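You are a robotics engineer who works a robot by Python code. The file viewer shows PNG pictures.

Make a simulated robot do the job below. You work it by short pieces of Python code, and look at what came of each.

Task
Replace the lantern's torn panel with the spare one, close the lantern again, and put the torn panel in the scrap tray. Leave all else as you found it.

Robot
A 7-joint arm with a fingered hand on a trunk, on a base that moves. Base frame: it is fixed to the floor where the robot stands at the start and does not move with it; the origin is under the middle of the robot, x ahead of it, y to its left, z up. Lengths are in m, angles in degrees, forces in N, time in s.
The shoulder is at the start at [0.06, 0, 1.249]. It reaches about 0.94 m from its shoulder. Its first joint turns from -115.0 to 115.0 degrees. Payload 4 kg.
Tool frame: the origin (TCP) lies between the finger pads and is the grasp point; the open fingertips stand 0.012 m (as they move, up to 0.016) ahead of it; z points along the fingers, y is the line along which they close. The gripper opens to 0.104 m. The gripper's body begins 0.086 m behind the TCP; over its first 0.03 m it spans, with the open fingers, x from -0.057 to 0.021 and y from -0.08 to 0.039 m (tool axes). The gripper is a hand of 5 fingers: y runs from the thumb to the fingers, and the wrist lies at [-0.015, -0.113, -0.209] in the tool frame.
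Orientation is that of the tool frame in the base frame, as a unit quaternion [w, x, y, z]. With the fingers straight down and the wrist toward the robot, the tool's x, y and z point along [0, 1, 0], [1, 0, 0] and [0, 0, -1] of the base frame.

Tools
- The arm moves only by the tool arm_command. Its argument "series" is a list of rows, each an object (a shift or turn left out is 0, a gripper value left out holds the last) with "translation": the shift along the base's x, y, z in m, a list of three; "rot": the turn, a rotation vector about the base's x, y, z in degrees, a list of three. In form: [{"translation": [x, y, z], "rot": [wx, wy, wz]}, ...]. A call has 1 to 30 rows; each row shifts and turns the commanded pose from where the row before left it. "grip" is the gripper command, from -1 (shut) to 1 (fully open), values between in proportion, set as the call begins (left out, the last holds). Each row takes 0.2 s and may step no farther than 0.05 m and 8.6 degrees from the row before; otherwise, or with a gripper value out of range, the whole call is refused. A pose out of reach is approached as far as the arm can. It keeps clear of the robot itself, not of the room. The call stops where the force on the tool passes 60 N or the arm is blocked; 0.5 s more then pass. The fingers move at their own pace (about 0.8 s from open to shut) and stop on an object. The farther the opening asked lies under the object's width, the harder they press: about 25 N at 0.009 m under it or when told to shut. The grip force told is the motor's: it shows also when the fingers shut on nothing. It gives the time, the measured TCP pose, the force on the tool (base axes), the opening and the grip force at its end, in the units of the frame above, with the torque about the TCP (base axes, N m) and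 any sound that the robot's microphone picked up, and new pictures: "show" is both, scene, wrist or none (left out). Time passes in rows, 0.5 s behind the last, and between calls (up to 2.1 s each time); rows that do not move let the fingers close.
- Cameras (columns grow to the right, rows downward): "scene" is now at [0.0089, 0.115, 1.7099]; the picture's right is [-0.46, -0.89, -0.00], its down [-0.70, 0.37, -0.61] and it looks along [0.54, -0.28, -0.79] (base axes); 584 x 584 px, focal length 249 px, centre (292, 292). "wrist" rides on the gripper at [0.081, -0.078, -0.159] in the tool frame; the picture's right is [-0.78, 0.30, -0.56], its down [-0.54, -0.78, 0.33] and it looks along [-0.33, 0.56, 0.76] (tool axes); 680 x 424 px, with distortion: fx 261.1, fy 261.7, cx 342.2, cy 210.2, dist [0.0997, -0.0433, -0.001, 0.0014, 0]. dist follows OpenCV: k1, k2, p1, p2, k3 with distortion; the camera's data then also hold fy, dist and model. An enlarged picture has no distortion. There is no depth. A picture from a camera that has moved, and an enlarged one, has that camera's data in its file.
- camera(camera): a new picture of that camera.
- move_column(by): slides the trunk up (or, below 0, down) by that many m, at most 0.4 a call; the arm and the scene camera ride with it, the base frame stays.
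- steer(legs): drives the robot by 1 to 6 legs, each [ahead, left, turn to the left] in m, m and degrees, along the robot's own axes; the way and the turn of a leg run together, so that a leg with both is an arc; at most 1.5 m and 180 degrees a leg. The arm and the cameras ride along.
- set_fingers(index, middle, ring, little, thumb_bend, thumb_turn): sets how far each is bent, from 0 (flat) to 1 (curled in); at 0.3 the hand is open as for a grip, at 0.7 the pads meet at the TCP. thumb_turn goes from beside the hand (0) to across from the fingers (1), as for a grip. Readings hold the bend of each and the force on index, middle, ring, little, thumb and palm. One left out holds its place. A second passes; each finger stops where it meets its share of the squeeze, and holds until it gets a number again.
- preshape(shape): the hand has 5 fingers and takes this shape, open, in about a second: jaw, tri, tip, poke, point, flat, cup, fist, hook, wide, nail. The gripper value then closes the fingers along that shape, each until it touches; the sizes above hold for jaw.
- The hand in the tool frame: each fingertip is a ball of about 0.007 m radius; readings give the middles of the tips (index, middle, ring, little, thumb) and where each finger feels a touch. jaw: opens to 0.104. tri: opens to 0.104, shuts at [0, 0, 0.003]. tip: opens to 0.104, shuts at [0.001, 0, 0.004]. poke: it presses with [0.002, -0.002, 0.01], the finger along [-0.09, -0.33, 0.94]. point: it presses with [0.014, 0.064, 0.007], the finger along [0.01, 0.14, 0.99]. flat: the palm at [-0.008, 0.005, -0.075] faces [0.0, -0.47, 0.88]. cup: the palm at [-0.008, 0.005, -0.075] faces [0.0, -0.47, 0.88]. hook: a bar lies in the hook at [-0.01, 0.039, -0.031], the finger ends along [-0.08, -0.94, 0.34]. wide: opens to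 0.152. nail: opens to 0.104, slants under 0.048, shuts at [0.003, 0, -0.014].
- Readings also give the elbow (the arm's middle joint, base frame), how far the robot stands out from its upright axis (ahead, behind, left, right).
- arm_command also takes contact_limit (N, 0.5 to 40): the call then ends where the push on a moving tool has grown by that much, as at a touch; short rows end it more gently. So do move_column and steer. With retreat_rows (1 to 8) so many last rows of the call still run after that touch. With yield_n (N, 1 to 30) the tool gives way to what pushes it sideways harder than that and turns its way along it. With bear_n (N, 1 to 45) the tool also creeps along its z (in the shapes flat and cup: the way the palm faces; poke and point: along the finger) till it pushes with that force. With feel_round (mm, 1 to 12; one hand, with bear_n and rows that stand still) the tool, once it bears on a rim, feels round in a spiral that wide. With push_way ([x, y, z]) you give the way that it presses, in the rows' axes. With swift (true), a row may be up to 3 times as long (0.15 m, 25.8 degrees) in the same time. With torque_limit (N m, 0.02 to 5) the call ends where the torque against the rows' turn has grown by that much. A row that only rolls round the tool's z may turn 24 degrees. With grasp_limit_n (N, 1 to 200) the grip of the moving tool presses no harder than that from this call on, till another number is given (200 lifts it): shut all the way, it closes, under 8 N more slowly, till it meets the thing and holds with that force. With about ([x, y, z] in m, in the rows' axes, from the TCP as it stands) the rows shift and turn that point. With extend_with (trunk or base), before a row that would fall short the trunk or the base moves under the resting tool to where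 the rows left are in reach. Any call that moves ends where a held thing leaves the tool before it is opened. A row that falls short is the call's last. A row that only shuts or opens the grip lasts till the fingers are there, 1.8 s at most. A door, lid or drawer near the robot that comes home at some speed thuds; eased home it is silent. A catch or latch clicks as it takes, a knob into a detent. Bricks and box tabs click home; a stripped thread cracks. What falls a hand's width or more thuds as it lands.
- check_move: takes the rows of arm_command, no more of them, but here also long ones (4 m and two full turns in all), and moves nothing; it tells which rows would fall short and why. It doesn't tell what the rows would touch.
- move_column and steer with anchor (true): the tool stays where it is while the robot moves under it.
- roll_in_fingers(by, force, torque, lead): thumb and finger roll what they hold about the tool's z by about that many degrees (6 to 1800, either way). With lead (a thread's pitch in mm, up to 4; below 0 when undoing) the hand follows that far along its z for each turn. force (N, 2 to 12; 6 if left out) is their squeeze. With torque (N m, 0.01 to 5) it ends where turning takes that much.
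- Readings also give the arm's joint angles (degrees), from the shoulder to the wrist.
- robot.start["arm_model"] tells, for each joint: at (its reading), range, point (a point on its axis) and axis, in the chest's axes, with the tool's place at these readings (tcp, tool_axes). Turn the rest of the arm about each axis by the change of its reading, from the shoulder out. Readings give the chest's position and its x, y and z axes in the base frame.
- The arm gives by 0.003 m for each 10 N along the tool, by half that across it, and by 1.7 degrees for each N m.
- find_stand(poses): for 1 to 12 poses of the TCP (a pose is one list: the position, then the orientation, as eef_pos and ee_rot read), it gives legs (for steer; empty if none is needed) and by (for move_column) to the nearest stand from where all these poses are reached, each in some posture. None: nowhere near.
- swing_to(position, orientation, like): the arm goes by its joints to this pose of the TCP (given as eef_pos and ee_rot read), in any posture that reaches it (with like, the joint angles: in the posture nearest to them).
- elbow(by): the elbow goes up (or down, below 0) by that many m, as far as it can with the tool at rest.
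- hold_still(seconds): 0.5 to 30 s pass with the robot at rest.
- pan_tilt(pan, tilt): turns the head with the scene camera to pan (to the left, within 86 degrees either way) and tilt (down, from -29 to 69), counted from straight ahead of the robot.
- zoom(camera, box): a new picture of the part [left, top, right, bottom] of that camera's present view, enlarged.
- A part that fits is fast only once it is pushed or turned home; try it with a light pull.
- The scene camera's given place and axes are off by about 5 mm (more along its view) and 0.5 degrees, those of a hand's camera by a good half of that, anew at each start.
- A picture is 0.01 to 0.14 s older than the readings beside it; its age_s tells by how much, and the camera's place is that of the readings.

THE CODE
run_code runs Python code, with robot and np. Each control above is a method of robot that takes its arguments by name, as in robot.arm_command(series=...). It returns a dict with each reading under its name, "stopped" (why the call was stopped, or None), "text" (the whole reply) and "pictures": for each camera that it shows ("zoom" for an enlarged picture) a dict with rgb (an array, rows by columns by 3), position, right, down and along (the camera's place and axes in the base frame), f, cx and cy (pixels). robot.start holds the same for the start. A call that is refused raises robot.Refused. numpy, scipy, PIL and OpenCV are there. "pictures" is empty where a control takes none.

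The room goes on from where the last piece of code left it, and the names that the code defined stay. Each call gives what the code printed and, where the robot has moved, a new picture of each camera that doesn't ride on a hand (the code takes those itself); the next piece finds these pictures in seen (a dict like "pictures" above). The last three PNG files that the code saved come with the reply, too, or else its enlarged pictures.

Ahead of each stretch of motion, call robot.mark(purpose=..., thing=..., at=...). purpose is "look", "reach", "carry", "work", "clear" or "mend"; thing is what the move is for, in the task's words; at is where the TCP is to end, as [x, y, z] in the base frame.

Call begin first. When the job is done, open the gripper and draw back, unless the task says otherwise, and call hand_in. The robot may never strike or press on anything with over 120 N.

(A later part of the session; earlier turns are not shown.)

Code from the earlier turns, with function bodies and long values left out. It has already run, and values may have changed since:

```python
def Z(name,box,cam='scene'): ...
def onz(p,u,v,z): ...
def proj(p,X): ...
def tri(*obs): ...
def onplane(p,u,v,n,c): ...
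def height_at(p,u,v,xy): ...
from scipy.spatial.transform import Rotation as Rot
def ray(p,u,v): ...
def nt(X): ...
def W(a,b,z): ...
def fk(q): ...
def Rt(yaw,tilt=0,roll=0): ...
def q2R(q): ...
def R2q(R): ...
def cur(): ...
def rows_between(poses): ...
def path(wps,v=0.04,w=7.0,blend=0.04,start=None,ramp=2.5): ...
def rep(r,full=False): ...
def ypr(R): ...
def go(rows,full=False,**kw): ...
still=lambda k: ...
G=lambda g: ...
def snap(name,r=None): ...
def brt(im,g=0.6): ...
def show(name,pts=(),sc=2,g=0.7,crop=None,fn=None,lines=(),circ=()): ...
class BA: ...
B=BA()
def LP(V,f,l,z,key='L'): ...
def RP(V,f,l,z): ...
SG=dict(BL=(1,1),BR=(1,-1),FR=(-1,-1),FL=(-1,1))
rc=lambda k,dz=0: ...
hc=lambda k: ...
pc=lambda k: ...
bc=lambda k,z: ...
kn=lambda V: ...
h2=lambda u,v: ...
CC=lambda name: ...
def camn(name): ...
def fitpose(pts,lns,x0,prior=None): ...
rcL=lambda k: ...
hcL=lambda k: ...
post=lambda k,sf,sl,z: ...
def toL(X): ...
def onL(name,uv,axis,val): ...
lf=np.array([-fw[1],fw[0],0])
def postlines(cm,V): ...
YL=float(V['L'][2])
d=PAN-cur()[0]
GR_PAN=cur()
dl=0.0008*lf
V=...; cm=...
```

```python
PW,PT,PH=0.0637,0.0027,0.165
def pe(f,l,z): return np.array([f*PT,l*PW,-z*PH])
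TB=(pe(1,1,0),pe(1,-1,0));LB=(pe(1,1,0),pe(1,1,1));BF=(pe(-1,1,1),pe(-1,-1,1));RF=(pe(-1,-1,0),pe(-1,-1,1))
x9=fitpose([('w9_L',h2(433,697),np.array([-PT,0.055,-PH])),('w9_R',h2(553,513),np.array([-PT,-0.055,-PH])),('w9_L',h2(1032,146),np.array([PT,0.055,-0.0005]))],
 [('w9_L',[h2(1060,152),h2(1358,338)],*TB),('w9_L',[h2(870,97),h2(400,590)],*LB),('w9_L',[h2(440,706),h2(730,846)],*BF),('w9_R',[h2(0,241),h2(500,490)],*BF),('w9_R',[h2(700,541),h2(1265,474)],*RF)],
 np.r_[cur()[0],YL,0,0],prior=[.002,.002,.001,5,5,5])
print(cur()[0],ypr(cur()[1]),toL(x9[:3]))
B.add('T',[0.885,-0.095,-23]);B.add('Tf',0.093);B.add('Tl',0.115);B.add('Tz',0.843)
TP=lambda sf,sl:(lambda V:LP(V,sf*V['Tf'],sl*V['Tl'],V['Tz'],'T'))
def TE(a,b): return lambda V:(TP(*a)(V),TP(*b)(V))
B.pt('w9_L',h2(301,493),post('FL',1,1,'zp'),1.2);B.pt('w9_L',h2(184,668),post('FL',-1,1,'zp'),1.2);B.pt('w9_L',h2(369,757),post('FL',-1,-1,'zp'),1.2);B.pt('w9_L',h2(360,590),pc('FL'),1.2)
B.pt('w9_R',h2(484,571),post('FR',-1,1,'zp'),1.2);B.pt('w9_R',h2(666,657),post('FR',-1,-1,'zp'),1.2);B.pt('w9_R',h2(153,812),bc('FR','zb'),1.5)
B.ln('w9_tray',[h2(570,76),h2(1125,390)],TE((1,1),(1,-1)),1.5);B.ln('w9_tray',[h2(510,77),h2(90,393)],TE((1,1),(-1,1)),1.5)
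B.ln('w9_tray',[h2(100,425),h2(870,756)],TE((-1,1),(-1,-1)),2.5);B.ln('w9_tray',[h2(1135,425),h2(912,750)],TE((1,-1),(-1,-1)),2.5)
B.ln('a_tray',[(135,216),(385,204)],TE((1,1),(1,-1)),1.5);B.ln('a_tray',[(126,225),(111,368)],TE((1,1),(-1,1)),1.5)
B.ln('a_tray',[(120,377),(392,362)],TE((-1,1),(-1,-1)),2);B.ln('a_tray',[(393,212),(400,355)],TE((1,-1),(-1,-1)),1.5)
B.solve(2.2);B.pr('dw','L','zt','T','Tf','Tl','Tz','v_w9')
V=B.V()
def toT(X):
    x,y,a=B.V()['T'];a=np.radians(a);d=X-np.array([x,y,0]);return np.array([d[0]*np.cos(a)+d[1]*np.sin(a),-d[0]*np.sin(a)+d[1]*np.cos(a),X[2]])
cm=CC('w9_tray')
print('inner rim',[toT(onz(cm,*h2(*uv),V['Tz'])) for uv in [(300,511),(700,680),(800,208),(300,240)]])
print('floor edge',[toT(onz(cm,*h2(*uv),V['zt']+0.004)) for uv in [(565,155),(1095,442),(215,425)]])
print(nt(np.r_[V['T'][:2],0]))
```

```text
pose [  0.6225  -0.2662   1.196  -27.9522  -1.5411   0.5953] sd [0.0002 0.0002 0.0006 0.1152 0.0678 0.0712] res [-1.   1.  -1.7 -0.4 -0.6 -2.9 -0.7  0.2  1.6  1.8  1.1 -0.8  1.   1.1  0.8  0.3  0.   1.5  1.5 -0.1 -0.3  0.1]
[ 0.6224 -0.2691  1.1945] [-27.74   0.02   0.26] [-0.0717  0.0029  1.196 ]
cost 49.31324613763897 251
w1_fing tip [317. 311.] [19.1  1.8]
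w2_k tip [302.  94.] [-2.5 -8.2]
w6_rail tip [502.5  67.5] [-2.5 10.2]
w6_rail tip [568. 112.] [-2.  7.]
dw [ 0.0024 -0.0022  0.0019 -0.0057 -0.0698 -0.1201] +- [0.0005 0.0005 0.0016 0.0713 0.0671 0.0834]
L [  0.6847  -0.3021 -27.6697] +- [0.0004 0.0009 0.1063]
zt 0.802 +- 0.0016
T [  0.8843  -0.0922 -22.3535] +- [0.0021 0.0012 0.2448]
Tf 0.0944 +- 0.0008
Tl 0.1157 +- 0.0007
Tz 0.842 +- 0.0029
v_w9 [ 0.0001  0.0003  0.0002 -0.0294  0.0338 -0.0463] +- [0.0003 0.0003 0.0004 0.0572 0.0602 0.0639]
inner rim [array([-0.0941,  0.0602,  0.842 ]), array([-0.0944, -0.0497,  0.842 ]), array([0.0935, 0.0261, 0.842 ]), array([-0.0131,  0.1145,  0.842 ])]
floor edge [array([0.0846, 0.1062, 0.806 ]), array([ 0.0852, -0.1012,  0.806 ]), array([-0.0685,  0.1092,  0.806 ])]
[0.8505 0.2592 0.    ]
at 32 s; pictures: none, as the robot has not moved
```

```python
V=B.V();YT=float(V['T'][2])
p,R=cur()
Robj=Rot.from_euler('ZYX',[x9[3],-x9[4],x9[5]],degrees=True)
bot_t=R.inv().apply(x9[:3]+Robj.apply([0,0,-PH])-p);Robj_t=R.inv()*Robj;top_t=R.inv().apply(x9[:3]-p)
print(bot_t,top_t)
TT=lambda f,l,z:LP(V,f,l,z,'T')
def by_bot(b,Rr): return (np.array(b)-Rr.apply(bot_t),Rr)
Rl=lambda tilt:Rot.from_euler('ZYX',[YT,-tilt,0],degrees=True)*Robj_t.inv()
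b0=p+R.apply(bot_t)
wps=[by_bot(b0+[0,0,0.03],R),by_bot(TT(-0.06,-0.06,1.06),Rl(15)),by_bot(TT(0.03,0,0.99),Rl(35)),by_bot(TT(0.074,0,0.88),Rl(47)),by_bot(TT(0.081,0,0.812),Rl(47))]
rows=path(wps,v=0.035,w=6,blend=0.03)
def sim(rows,start=None):
    p,R=start or cur();out=[]
    for r_ in rows:
        p=p+np.array(r_.get('translation',[0,0,0]));R=Rot.from_rotvec(np.radians(r_.get('rot',[0,0,0])))*R;out.append((p,R))
    return out
for pp,RR in sim(rows): print('bot',toT(pp+RR.apply(bot_t)).round(3),'tcp',toT(pp).round(3),'wrist',nt(pp+RR.apply([-0.015,-0.113,-0.209])).round(3),ypr(RR))
print(robot.check_move(series=rows)['text'])
```

```text
[ 0.0036 -0.0058  0.1635] [ 0.0026 -0.0013 -0.0014]
bot [-0.18  -0.258  1.044] tcp [-0.175 -0.263  1.208] wrist [ 0.564 -0.012  1.417] [-27.74   0.02   0.26]
bot [-0.169 -0.24   1.059] tcp [-0.168 -0.245  1.223] wrist [0.565 0.006 1.429] [-27.23   1.56   0.26]
bot [-0.15  -0.209  1.06 ] tcp [-0.157 -0.213  1.223] wrist [0.567 0.036 1.423] [-26.37   4.14   0.24]
bot [-0.131 -0.179  1.059] tcp [-0.145 -0.182  1.222] wrist [0.57  0.066 1.416] [-25.51   6.72   0.19]
bot [-0.113 -0.148  1.059] tcp [-0.134 -0.151  1.221] wrist [0.573 0.096 1.409] [-24.64   9.31   0.09]
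bot [-0.094 -0.117  1.059] tcp [-0.122 -0.119  1.22 ] wrist [0.576 0.126 1.401] [-23.76  11.89  -0.05]
bot [-0.075 -0.085  1.059] tcp [-0.11  -0.088  1.219] wrist [0.579 0.156 1.393] [-22.86  14.48  -0.23]
bot [-0.052 -0.057  1.051] tcp [-0.098 -0.059  1.208] wrist [0.58  0.183 1.371] [-22.22  18.48  -0.39]
bot [-0.026 -0.038  1.032] tcp [-0.087 -0.04   1.184] wrist [0.576 0.202 1.329] [-22.1   24.01  -0.44]
bot [ 0.    -0.021  1.012] tcp [-0.076 -0.023  1.157] wrist [0.573 0.219 1.283] [-22.09  29.69  -0.47]
bot [ 0.024 -0.006  0.992] tcp [-0.066 -0.008  1.129] wrist [0.572 0.234 1.235] [-22.07  35.09  -0.5 ]
bot [ 0.04  -0.     0.966] tcp [-0.059 -0.003  1.097] wrist [0.572 0.24  1.188] [-22.06  39.08  -0.53]
bot [0.051 0.    0.939] tcp [-0.054 -0.003  1.064] wrist [0.572 0.24  1.143] [-22.04  42.09  -0.55]
bot [0.062 0.    0.911] tcp [-0.05  -0.003  1.031] wrist [0.573 0.24  1.098] [-22.03  45.09  -0.57]
bot [0.071 0.    0.883] tcp [-0.046 -0.003  0.998] wrist [0.575 0.24  1.055] [-22.01  47.62  -0.59]
bot [0.077 0.    0.852] tcp [-0.042 -0.003  0.964] wrist [0.577 0.24  1.018] [-22.01  48.55  -0.6 ]
bot [ 0.08  -0.     0.825] tcp [-0.039 -0.003  0.938] wrist [0.58  0.24  0.992] [-22.01  48.56  -0.6 ]
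bot [ 0.081 -0.     0.812] tcp [-0.038 -0.003  0.925] wrist [0.581 0.24  0.978] [-22.01  48.56  -0.6 ]
every row is in reach
fingertips at the last pose, as now bent (base frame): [[0.858, -0.077, 0.927], [0.852, -0.092, 0.927], [0.791, -0.085, 0.965], [0.782, -0.094, 0.968], [0.844, -0.079, 0.916]]
at 32 s; pictures: scene
```

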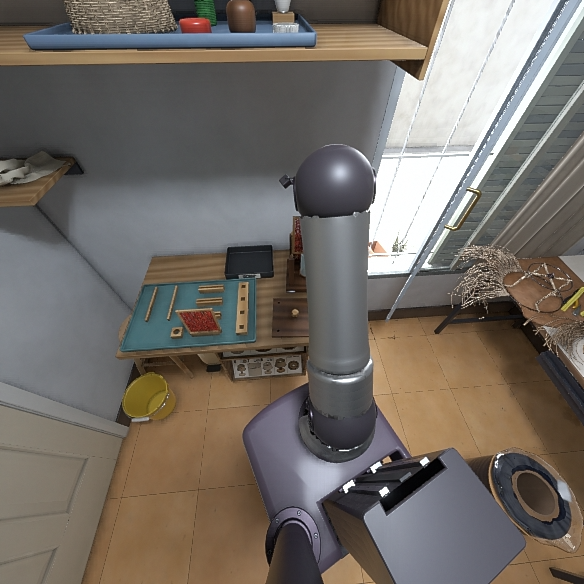

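```python
robot.mark(purpose='carry',thing="torn panel",at=list(map(float,TT(-0.069,0,0.87))))
wps[-1]=by_bot(TT(0.078,0,0.835),Rl(47))
rows=path(wps,v=0.035,w=6,blend=0.03)
r=go(rows,full=True)
snap('w10')
Z('s10_tray',[205,210,305,310]);show('s10_tray')
```

```text
t: 36.1
eef_pos: [0.8461, -0.0802, 0.9478]
ee_rot: [0.344, 0.755, 0.509, 0.228]
ft_force: [-0.3, 0.2, -1.0]
ft_torque: [0.01, 0.0, 0.01]
finger_gap: 0.0021
grasp_force: 12.0
shape: tri
bend: [0.7, 0.7, 1.0, 1.0, 0.67, 1.0]
finger forces: [5.7, 5.4, 0.0, 0.0, 11.5, 0.0]
fingertips: [[0.0101, 0.0059, 0.0044], [-0.0078, 0.0065, 0.0036], [-0.025, -0.0038, -0.0647], [-0.0368, -0.0042, -0.0717], [0.0011, -0.0103, 0.002]]
touch: [[0.0103, 0.0022, 0.0026], [-0.0084, 0.0024, 0.0027], -, -, [0.001, -0.0042, 0.003]]
joint angles: [-24.8, 99.1, -55.7, 57.0, 60.0, -30.7, 14.8]
elbow: [0.3739, 0.146, 1.1954]
joints allow a turn about the tool's z of: [90.0, -150.0]
trunk travel left (down, up): [-0.829, 0.161]
robot x, y, heading: [-0.0011, 0.003, -0.0]
stands out: [0.866, 0.276, 0.276, 0.276]
chest position: [0.0037, 0.0021, 1.2492]
chest axes: [[1.0, 0.0, -0.0023], [0.0, 1.0, -0.0009], [0.0023, 0.0009, 1.0]]
head pan, tilt: [-27.5, 52.1]
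at 36 s; pictures: scene, w10.png, s10_tray_v.png
```

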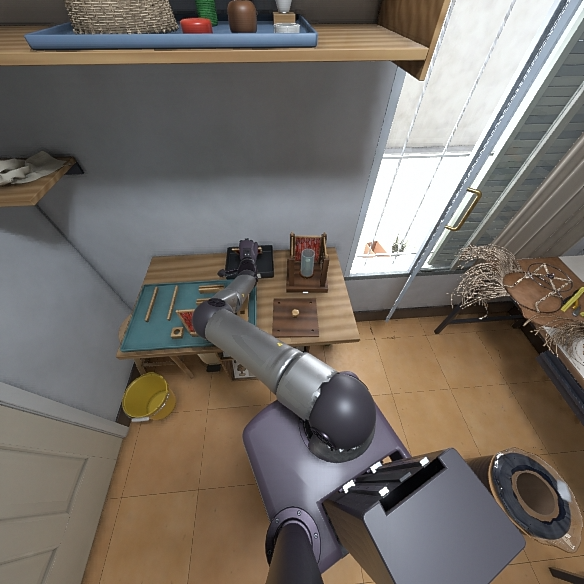

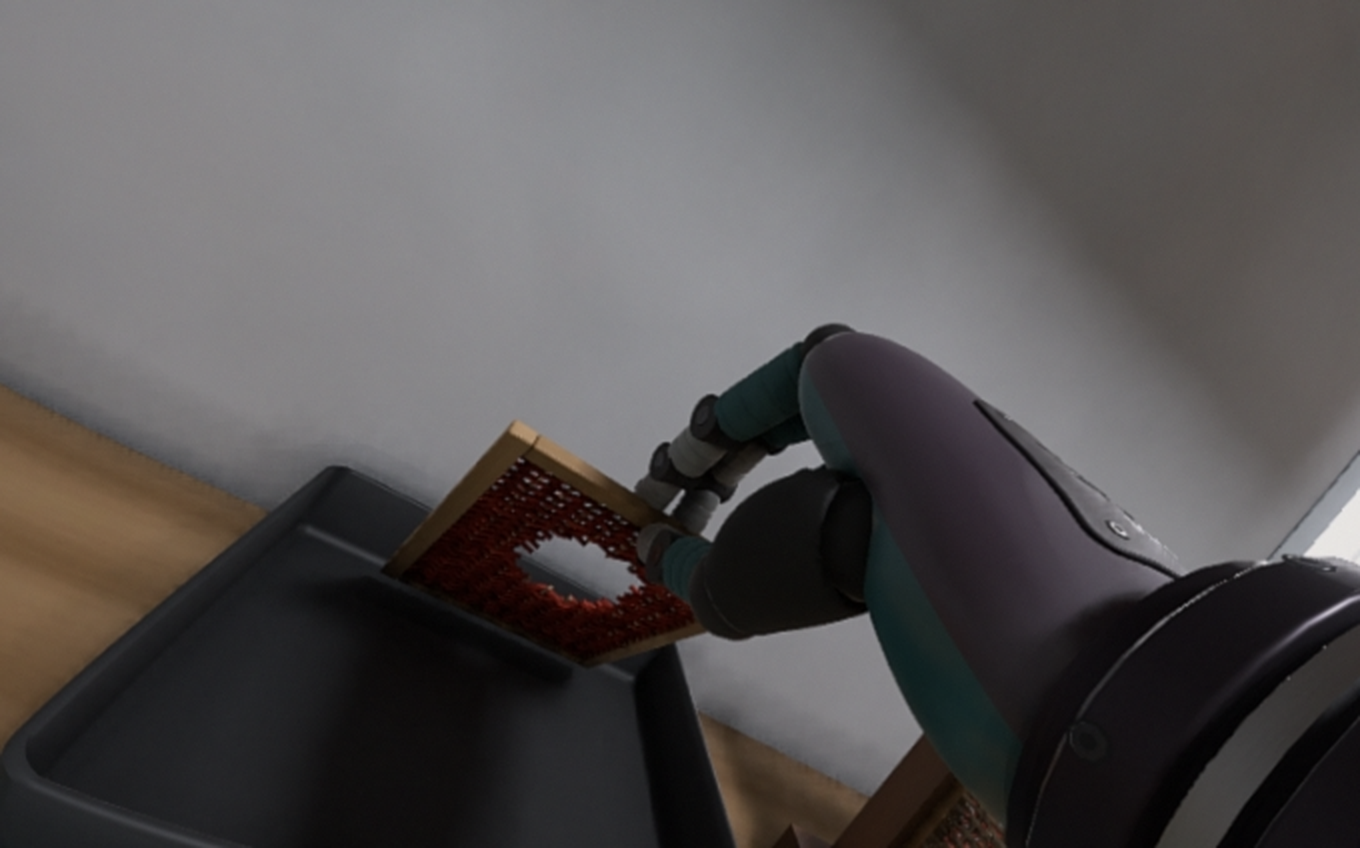

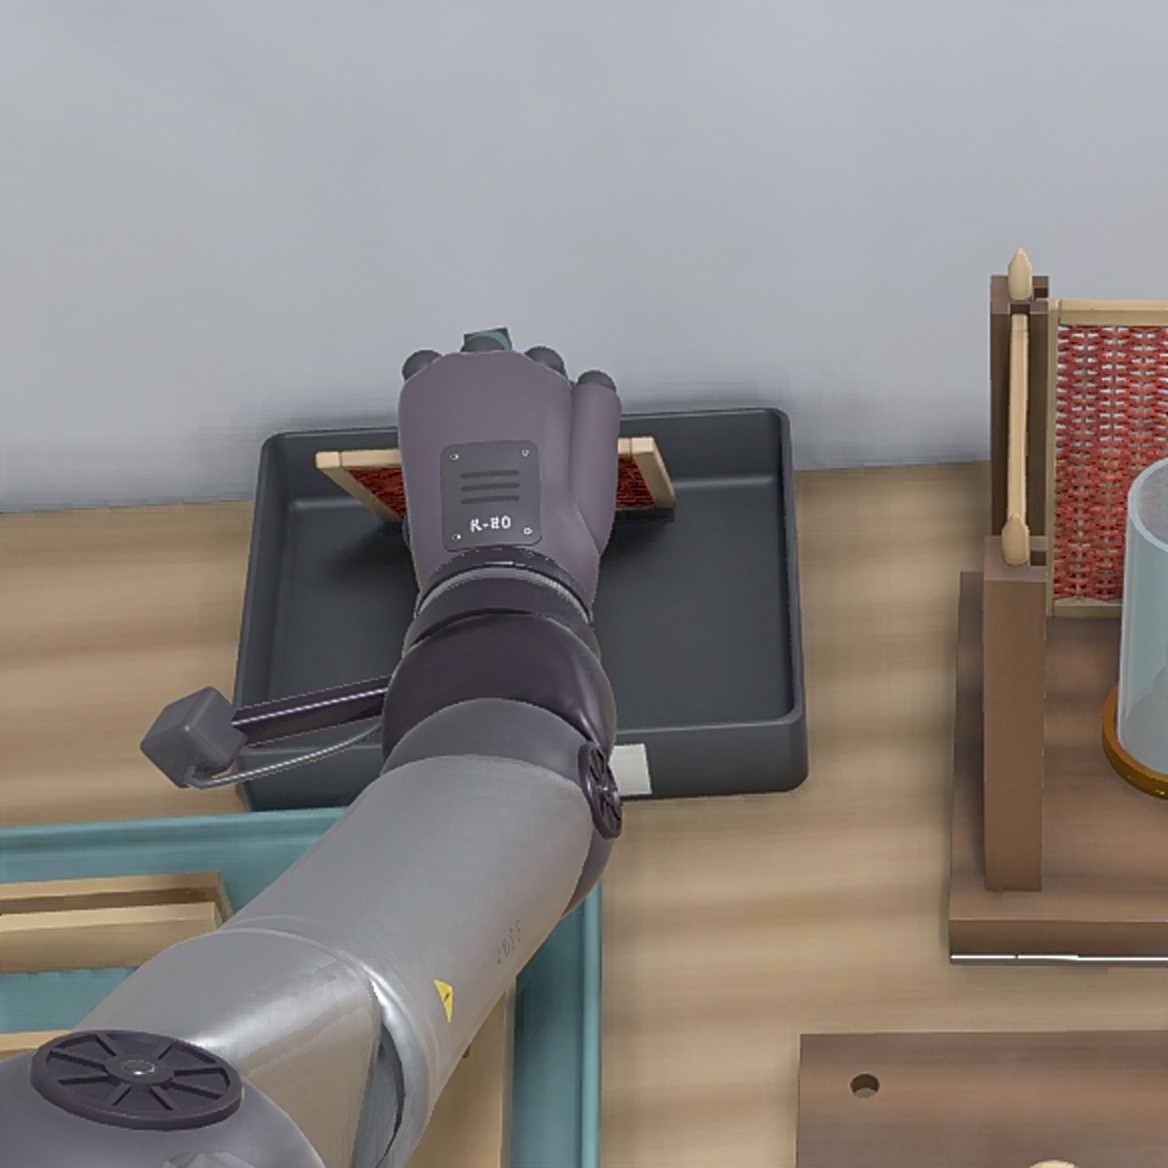

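```python
Z('w10_p',[180,200,360,340],'wrist');show('w10_p',g=0.5)
Z('s10_lan',[275,222,345,292])
```

```text
at 36 s; pictures: w10_p_v.png
```

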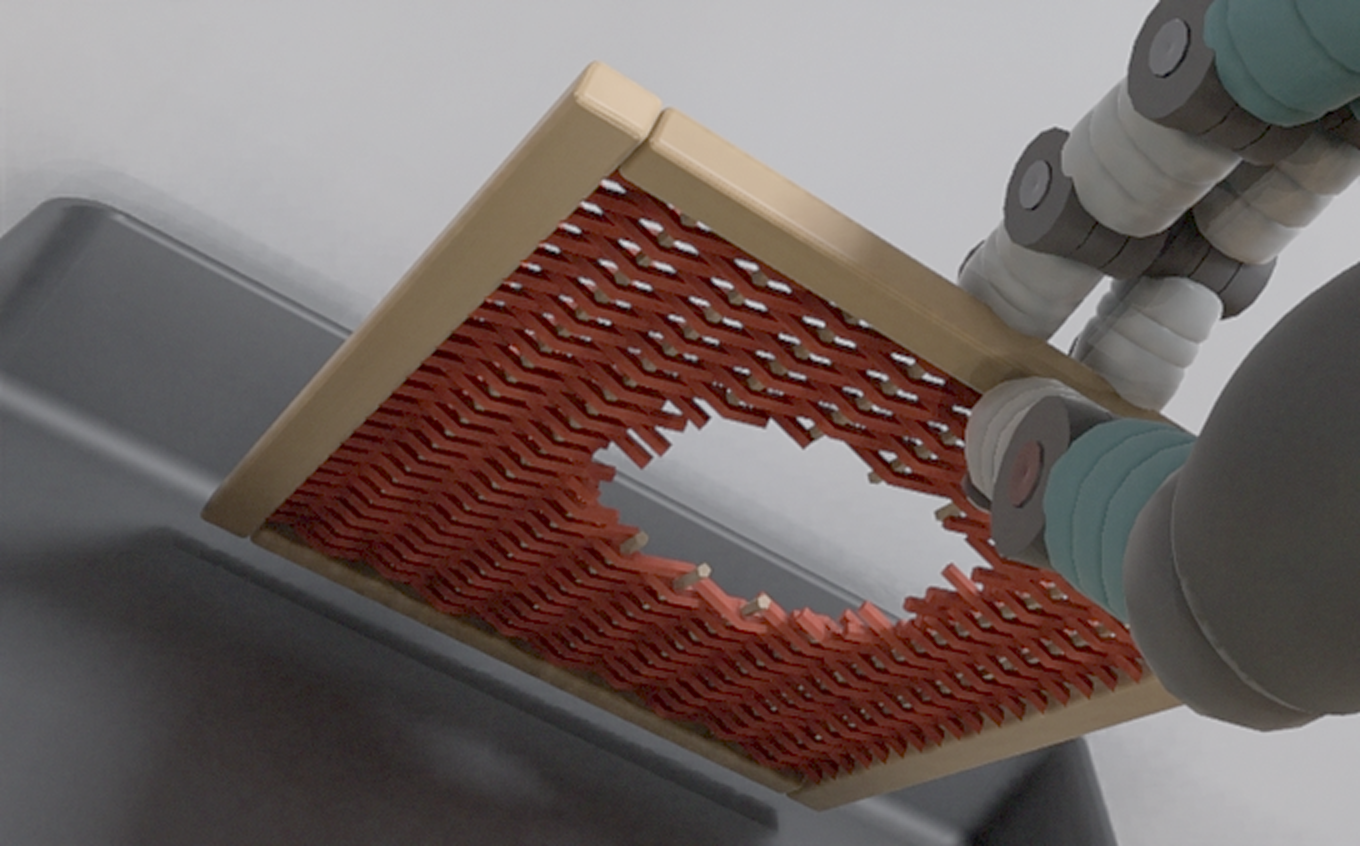

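```python
def OR(x): return Rot.from_euler('ZYX',[x[3],-x[4],x[5]],degrees=True)
nm='w10_p'
x10=fitpose([(nm,h2(249,538),np.array([-PT,0.055,-PH])),(nm,h2(786,795),np.array([-PT,-0.055,-PH])),(nm,h2(666,107),np.array([PT,0.055,-0.0005])),(nm,h2(200,516),pe(-1,1,1)),(nm,h2(817,811),pe(-1,-1,1))],
 [(nm,[h2(700,124),h2(950,282)],*TB),(nm,[h2(570,90),h2(352,335)],*LB),(nm,[h2(850,803),h2(1175,707)],*RF)],
 np.r_[cur()[0],YT,40,0],prior=[.002,.002,.002,5,15,5])
b=x10[:3]+OR(x10).apply([0,0,-PH]);print('bottom',toT(b),'top',toT(x10[:3]),'top in tool',cur()[1].inv().apply(x10[:3]-cur()[0]))
cm=camn(nm)
print('far rim',[toT(onz(cm,*h2(*uv),0.842)) for uv in [(120,208),(350,330)]],'floor edge',[toT(onz(cm,*h2(*uv),0.807)) for uv in [(10,395),(200,492),(950,840)]])
cm=camn('s10_tray') if False else B.cam('s10_tray',B.V())
for s_ in (1,-1): print(2*proj(cm,x10[:3]+OR(x10).apply(pe(-1,s_,1))),2*proj(cm,x10[:3]+OR(x10).apply(pe(1,s_,0))))
```

```text
pose [  0.846   -0.078    0.9463 -22.8019  39.4787   0.6103] sd [0.0007 0.0004 0.0003 0.2082 0.1282 0.153 ] res [-0.2  0.4 -2.  -0.6 -0.  -0.5  0.2 -0.1  0.9  0.2 -0.1  0.1 -0.   0.7 -0.3  0.4 -0.1  1.1 -0.7 -0.1 -0.   0.1]
bottom [ 0.064  -0.0005  0.819 ] top [-0.0409 -0.0015  0.9463] top in tool [ 0.002  -0.0017  0.0002]
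far rim [array([0.098 , 0.1039, 0.842 ]), array([0.0976, 0.0588, 0.842 ])] floor edge [array([0.0871, 0.1004, 0.807 ]), array([0.0852, 0.0645, 0.807 ]), array([ 0.0876, -0.1075,  0.807 ])]
[386.4427 519.5547] [318.0657 453.7984]
[677.902  505.9368] [652.9426 438.6071]
at 36 s; pictures: none, as the robot has not moved
```

```python
p,R=cur()
top_t=R.inv().apply(x10[:3]-p)
Rh=lambda tilt:Rt(YT+0.5,tilt,-0.6)
def arc(th,L=PH,off=0.0,f0=0.083):
    a=np.radians(th);return TT(f0-L*np.sin(a)+off*np.cos(a),0,0.8082+L*np.cos(a)+off*np.sin(a))
wps=[(arc(th)-Rh(48.5).apply(top_t),Rh(48.5)) for th in (40,45,50,54)]
rows1=path(wps,v=0.012,w=4,blend=0.006,ramp=2)
e1=sim(rows1)[-1]
th_t=np.array([0.002,-0.028,0.003])
wps2=[(arc(th,0.1615,-0.0105)-Rh(tl).apply(th_t),Rh(tl)) for th,tl in ((62,48),(66,43),(70,35),(70,20))]
rows2=path(wps2,v=0.012,w=5,blend=0.006,ramp=2,start=e1)
for pp,RR in sim(rows1+rows2): print(toT(pp).round(3),ypr(RR),'wrist',nt(pp+RR.apply([-0.015,-0.113,-0.209])).round(3))
print(len(rows1),len(rows2),robot.check_move(series=rows1+rows2)['text'])
```

```text
[-0.035 -0.003  0.945] [-21.81  48.69  -0.54] wrist [0.584 0.238 0.998]
[-0.026 -0.002  0.938] [-21.84  48.55  -0.58] wrist [0.594 0.24  0.992]
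[-0.03  -0.002  0.929] [-21.85  48.5   -0.6 ] wrist [0.589 0.24  0.983]
[-0.038 -0.002  0.92 ] [-21.85  48.5   -0.6 ] wrist [0.581 0.24  0.974]
[-0.046 -0.002  0.911] [-21.85  48.5   -0.6 ] wrist [0.573 0.24  0.965]
[-0.05  -0.002  0.907] [-21.85  48.5   -0.6 ] wrist [0.57  0.24  0.961]
[-0.049 -0.002  0.901] [-21.85  48.12  -0.6 ] wrist [0.571 0.24  0.957]
[-0.049 -0.002  0.89 ] [-21.85  45.    -0.6 ] wrist [0.574 0.24  0.958]
[-0.051 -0.002  0.881] [-21.85  40.45  -0.6 ] wrist [0.579 0.24  0.967]
[-0.051 -0.002  0.874] [-21.85  35.91  -0.6 ] wrist [0.586 0.24  0.977]
[-0.05  -0.002  0.871] [-21.85  31.36  -0.6 ] wrist [0.595 0.24  0.99 ]
[-0.049 -0.002  0.869] [-21.85  26.82  -0.6 ] wrist [0.607 0.241 1.004]
[-0.048 -0.002  0.867] [-21.85  22.27  -0.6 ] wrist [0.619 0.241 1.018]
[-0.047 -0.002  0.866] [-21.85  20.    -0.6 ] wrist [0.626 0.241 1.024]
6 8 every row is in reach
fingertips at the last pose, as now bent (base frame): [[0.85, -0.07, 0.864], [0.843, -0.086, 0.864], [0.806, -0.089, 0.926], [0.799, -0.099, 0.931], [0.832, -0.072, 0.861]]
at 36 s; pictures: scene
```

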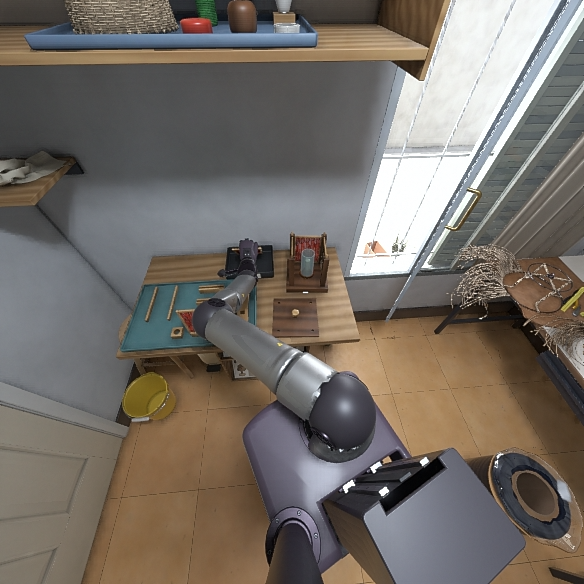

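```python
rows1=path(wps,v=0.009,w=4,blend=0.004,ramp=2)
r=go(rows1,full=True)
snap('w11');Z('w11_p',[180,200,360,340],'wrist');show('w11_p',g=0.5)
```

```text
t: 38.1
eef_pos: [0.8384, -0.0757, 0.9069]
ee_rot: [0.345, 0.755, 0.51, 0.227]
ft_force: [0.4, 0.2, -1.0]
ft_torque: [0.01, -0.01, -0.01]
finger_gap: 0.0015
grasp_force: 12.5
shape: tri
bend: [0.7, 0.7, 1.0, 1.0, 0.68, 1.0]
finger forces: [5.2, 5.0, 0.1, 0.0, 10.1, 0.0]
fingertips: [[0.0091, 0.0063, 0.0041], [-0.0084, 0.0057, 0.0024], [-0.025, -0.0038, -0.0647], [-0.0368, -0.0042, -0.0717], [0.0018, -0.01, 0.0031]]
touch: [[0.0095, 0.001, 0.0038], [-0.0083, 0.001, 0.0039], -, -, [0.001, -0.0052, 0.0024]]
joint angles: [-24.3, 103.1, -54.5, 53.8, 64.4, -32.9, 11.6]
elbow: [0.3713, 0.1388, 1.1732]
joints allow a turn about the tool's z of: [80.0, -150.0]
trunk travel left (down, up): [-0.829, 0.161]
robot x, y, heading: [-0.0011, 0.003, -0.0]
stands out: [0.857, 0.276, 0.276, 0.276]
chest position: [0.0027, 0.0014, 1.2472]
chest axes: [[1.0, 0.0, -0.0022], [0.0, 1.0, -0.001], [0.0022, 0.001, 1.0]]
head pan, tilt: [-27.5, 52.1]
at 38 s; pictures: scene, w11.png, w11_p_v.png
```

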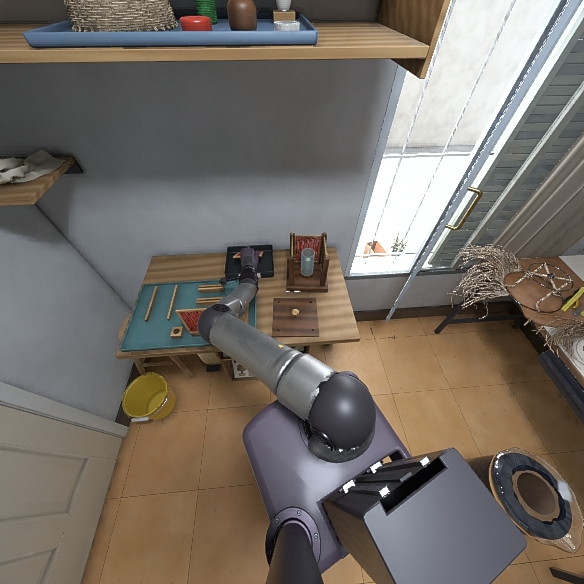

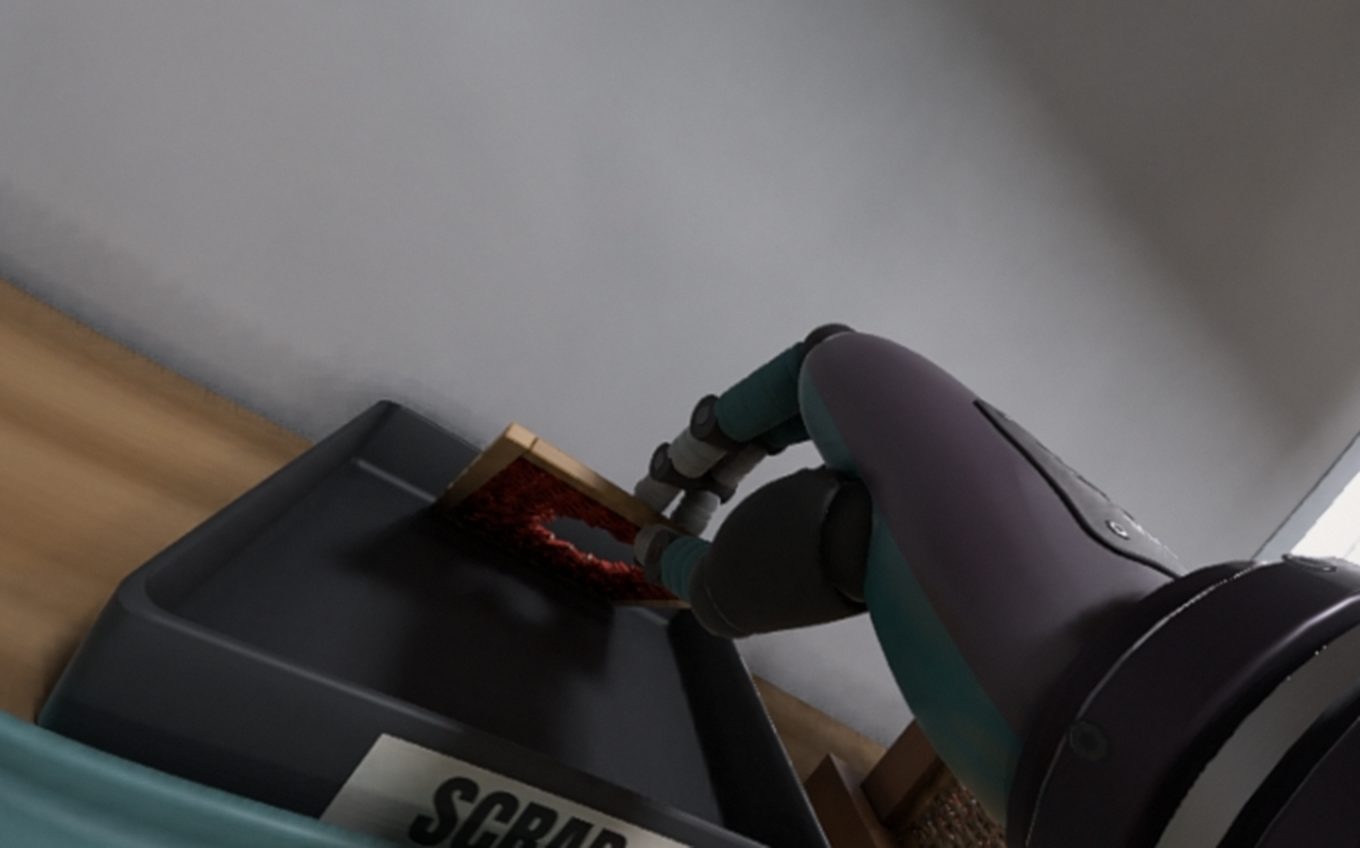

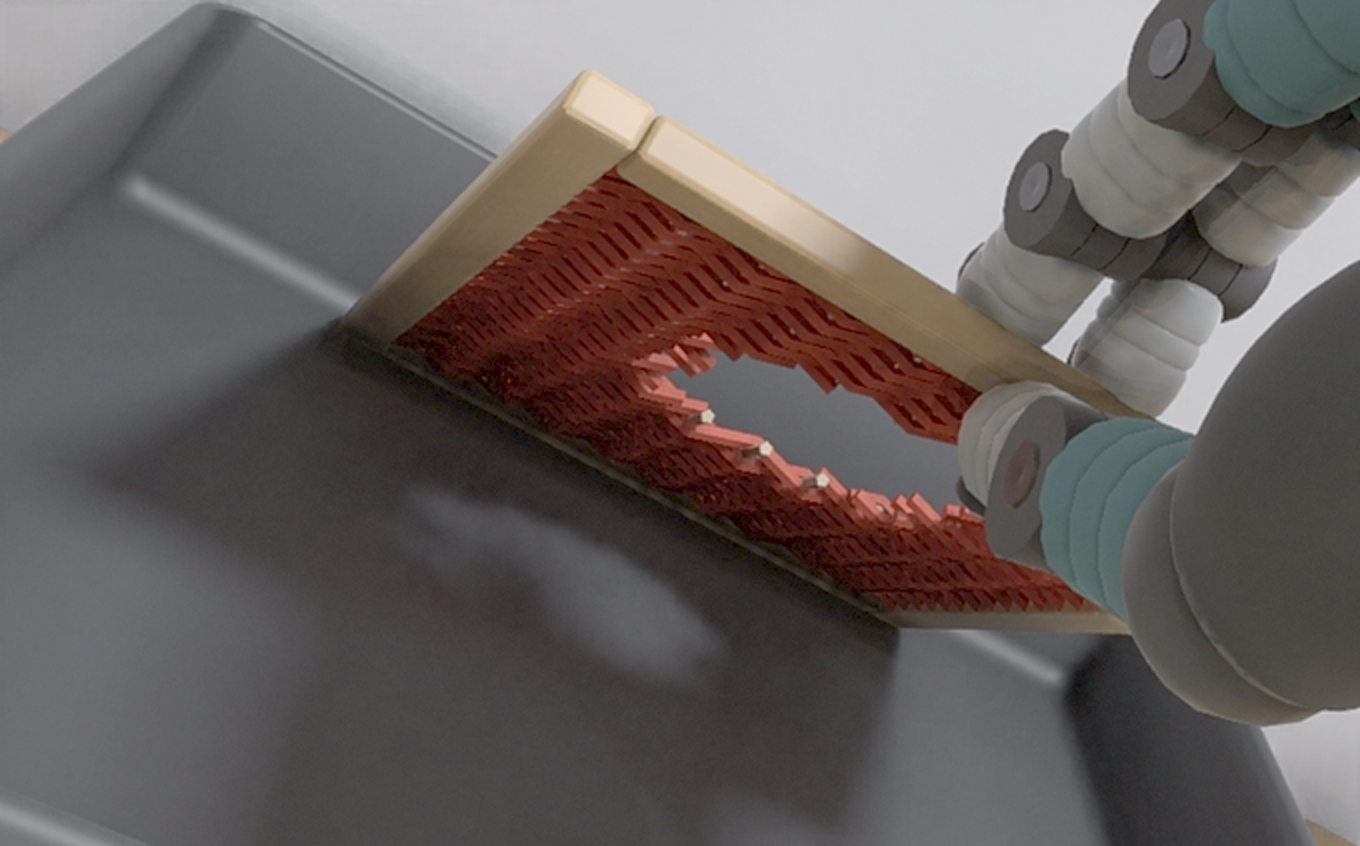

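```python
rows2=path(wps2,v=0.010,w=5,blend=0.006,ramp=2)
r=go(rows2,grip=G(0.04),full=True)
snap('w12')
Z('s12_tray',[205,210,305,310]);show('s12_tray')
```

```text
t: 40.4
eef_pos: [0.8407, -0.0761, 0.8663]
ee_rot: [0.146, 0.819, 0.548, 0.09]
ft_force: [-1.1, -0.1, -0.6]
ft_torque: [-0.01, 0.0, 0.02]
finger_gap: 0.0393
grasp_force: 0.0
shape: tri
bend: [0.55, 0.55, 0.95, 0.96, 0.55, 1.0]
finger forces: [0.1, 0.0, 0.0, 0.0, 0.4, 0.1]
fingertips: [[0.0097, 0.0272, 0.0038], [-0.0083, 0.027, 0.0029], [-0.0248, -0.0068, -0.0551], [-0.0358, -0.0079, -0.062], [0.0002, -0.0305, 0.0044]]
touch: [-, -, -, -, [-0.0004, -0.0227, 0.0009]]
joint angles: [-15.6, 95.1, -47.5, 45.0, 47.7, 0.6, 12.3]
elbow: [0.3953, 0.0926, 1.2153]
joints allow a turn about the tool's z of: [0.0, 0.0]
trunk travel left (down, up): [-0.829, 0.161]
robot x, y, heading: [-0.0011, 0.003, -0.0]
stands out: [0.885, 0.276, 0.276, 0.276]
chest position: [0.0029, 0.0012, 1.2472]
chest axes: [[1.0, 0.0, -0.0024], [0.0, 1.0, -0.0008], [0.0024, 0.0008, 1.0]]
head pan, tilt: [-27.5, 52.1]
at 40 s; pictures: scene, w12.png, s12_tray_v.png
```

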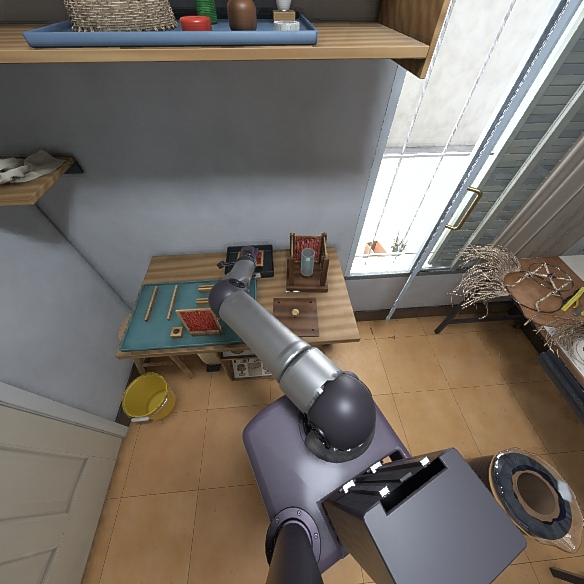

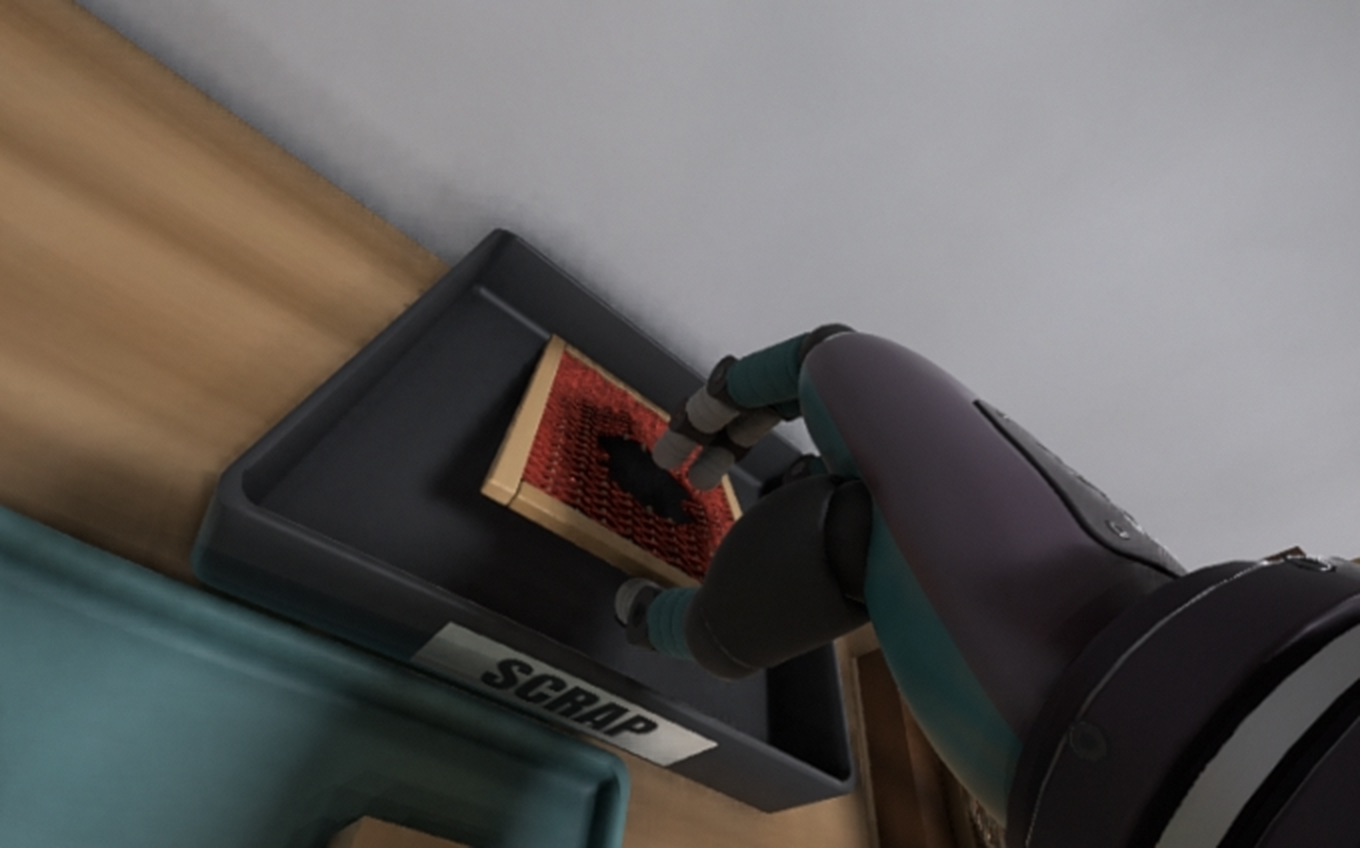

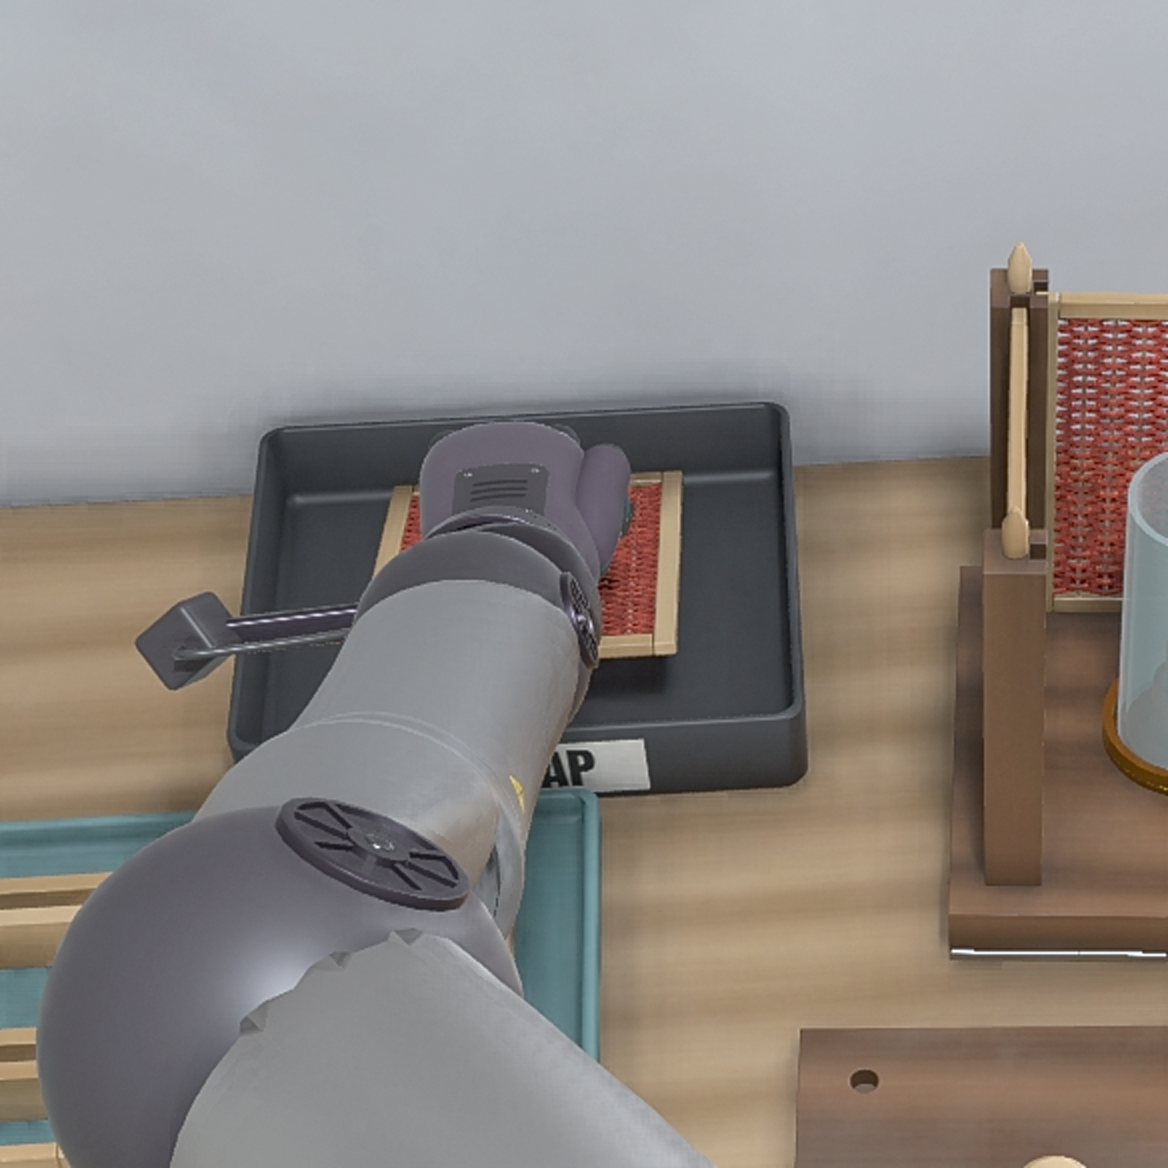

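```python
fT=np.array([np.cos(np.radians(YT)),np.sin(np.radians(YT)),0])
robot.mark(purpose='clear',thing="torn panel",at=list(map(float,cur()[0]-0.016*fT+[0,0,0.008])))
r=go([{'translation':list(map(float,-a*fT+[0,0,b]))} for a,b in ((0.003,0),(0.005,0.001),(0.005,0.003),(0.003,0.004))],full=True)
snap('w13')
Z('s13_tray',[205,210,305,310]);show('s13_tray')
V=B.V();a=CC('a_sp2')
zm=V['zt']+0.004
b=onz(a,524,379,zm);print('bottom R front',b,height_at(a,423,143,b))
t=np.array([onz(a,u,v,zm+0.165) for u,v in [(53,156),(420,131)]]);print(t,np.linalg.norm(t[0]-t[1]),t.mean(0),nt(t.mean(0)));d=t[0]-t[1];print(np.degrees(np.arctan2(d[1],d[0]))-90)
```

```text
t: 41.7
eef_pos: [0.8248, -0.0692, 0.8735]
ee_rot: [0.146, 0.818, 0.549, 0.091]
ft_force: [-0.1, -1.1, 0.0]
ft_torque: [0.05, 0.01, 0.02]
finger_gap: 0.0407
grasp_force: 0.1
shape: tri
bend: [0.55, 0.55, 0.95, 0.96, 0.54, 1.0]
finger forces: [0.1, 0.0, 0.0, 0.0, 0.0, 0.0]
fingertips: [[0.0097, 0.0272, 0.0038], [-0.0083, 0.027, 0.0029], [-0.0248, -0.0068, -0.0551], [-0.0358, -0.0079, -0.062], [0.0001, -0.0283, 0.003]]
joint angles: [-16.3, 90.7, -41.2, 51.5, 44.1, -3.5, 9.8]
elbow: [0.3943, 0.0943, 1.2425]
joints allow a turn about the tool's z of: [0.0, -40.0]
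trunk travel left (down, up): [-0.829, 0.161]
robot x, y, heading: [-0.0011, 0.003, -0.0]
stands out: [0.871, 0.276, 0.276, 0.276]
chest position: [0.0028, 0.0012, 1.2472]
chest axes: [[1.0, 0.0, -0.0023], [0.0, 1.0, -0.0008], [0.0023, 0.0008, 1.0]]
head pan, tilt: [-27.5, 52.1]
bottom R front [0.574  0.1499 0.806 ] [0.5741 0.1476 0.9762]
[[0.6318 0.2656 0.971 ]
 [0.5836 0.1473 0.971 ]] 0.12774910339727372 [0.6077 0.2064 0.971 ] [0.4794 0.4266 0.971 ]
-22.17512823893543
at 42 s; pictures: scene, w13.png, s13_tray_v.png
```

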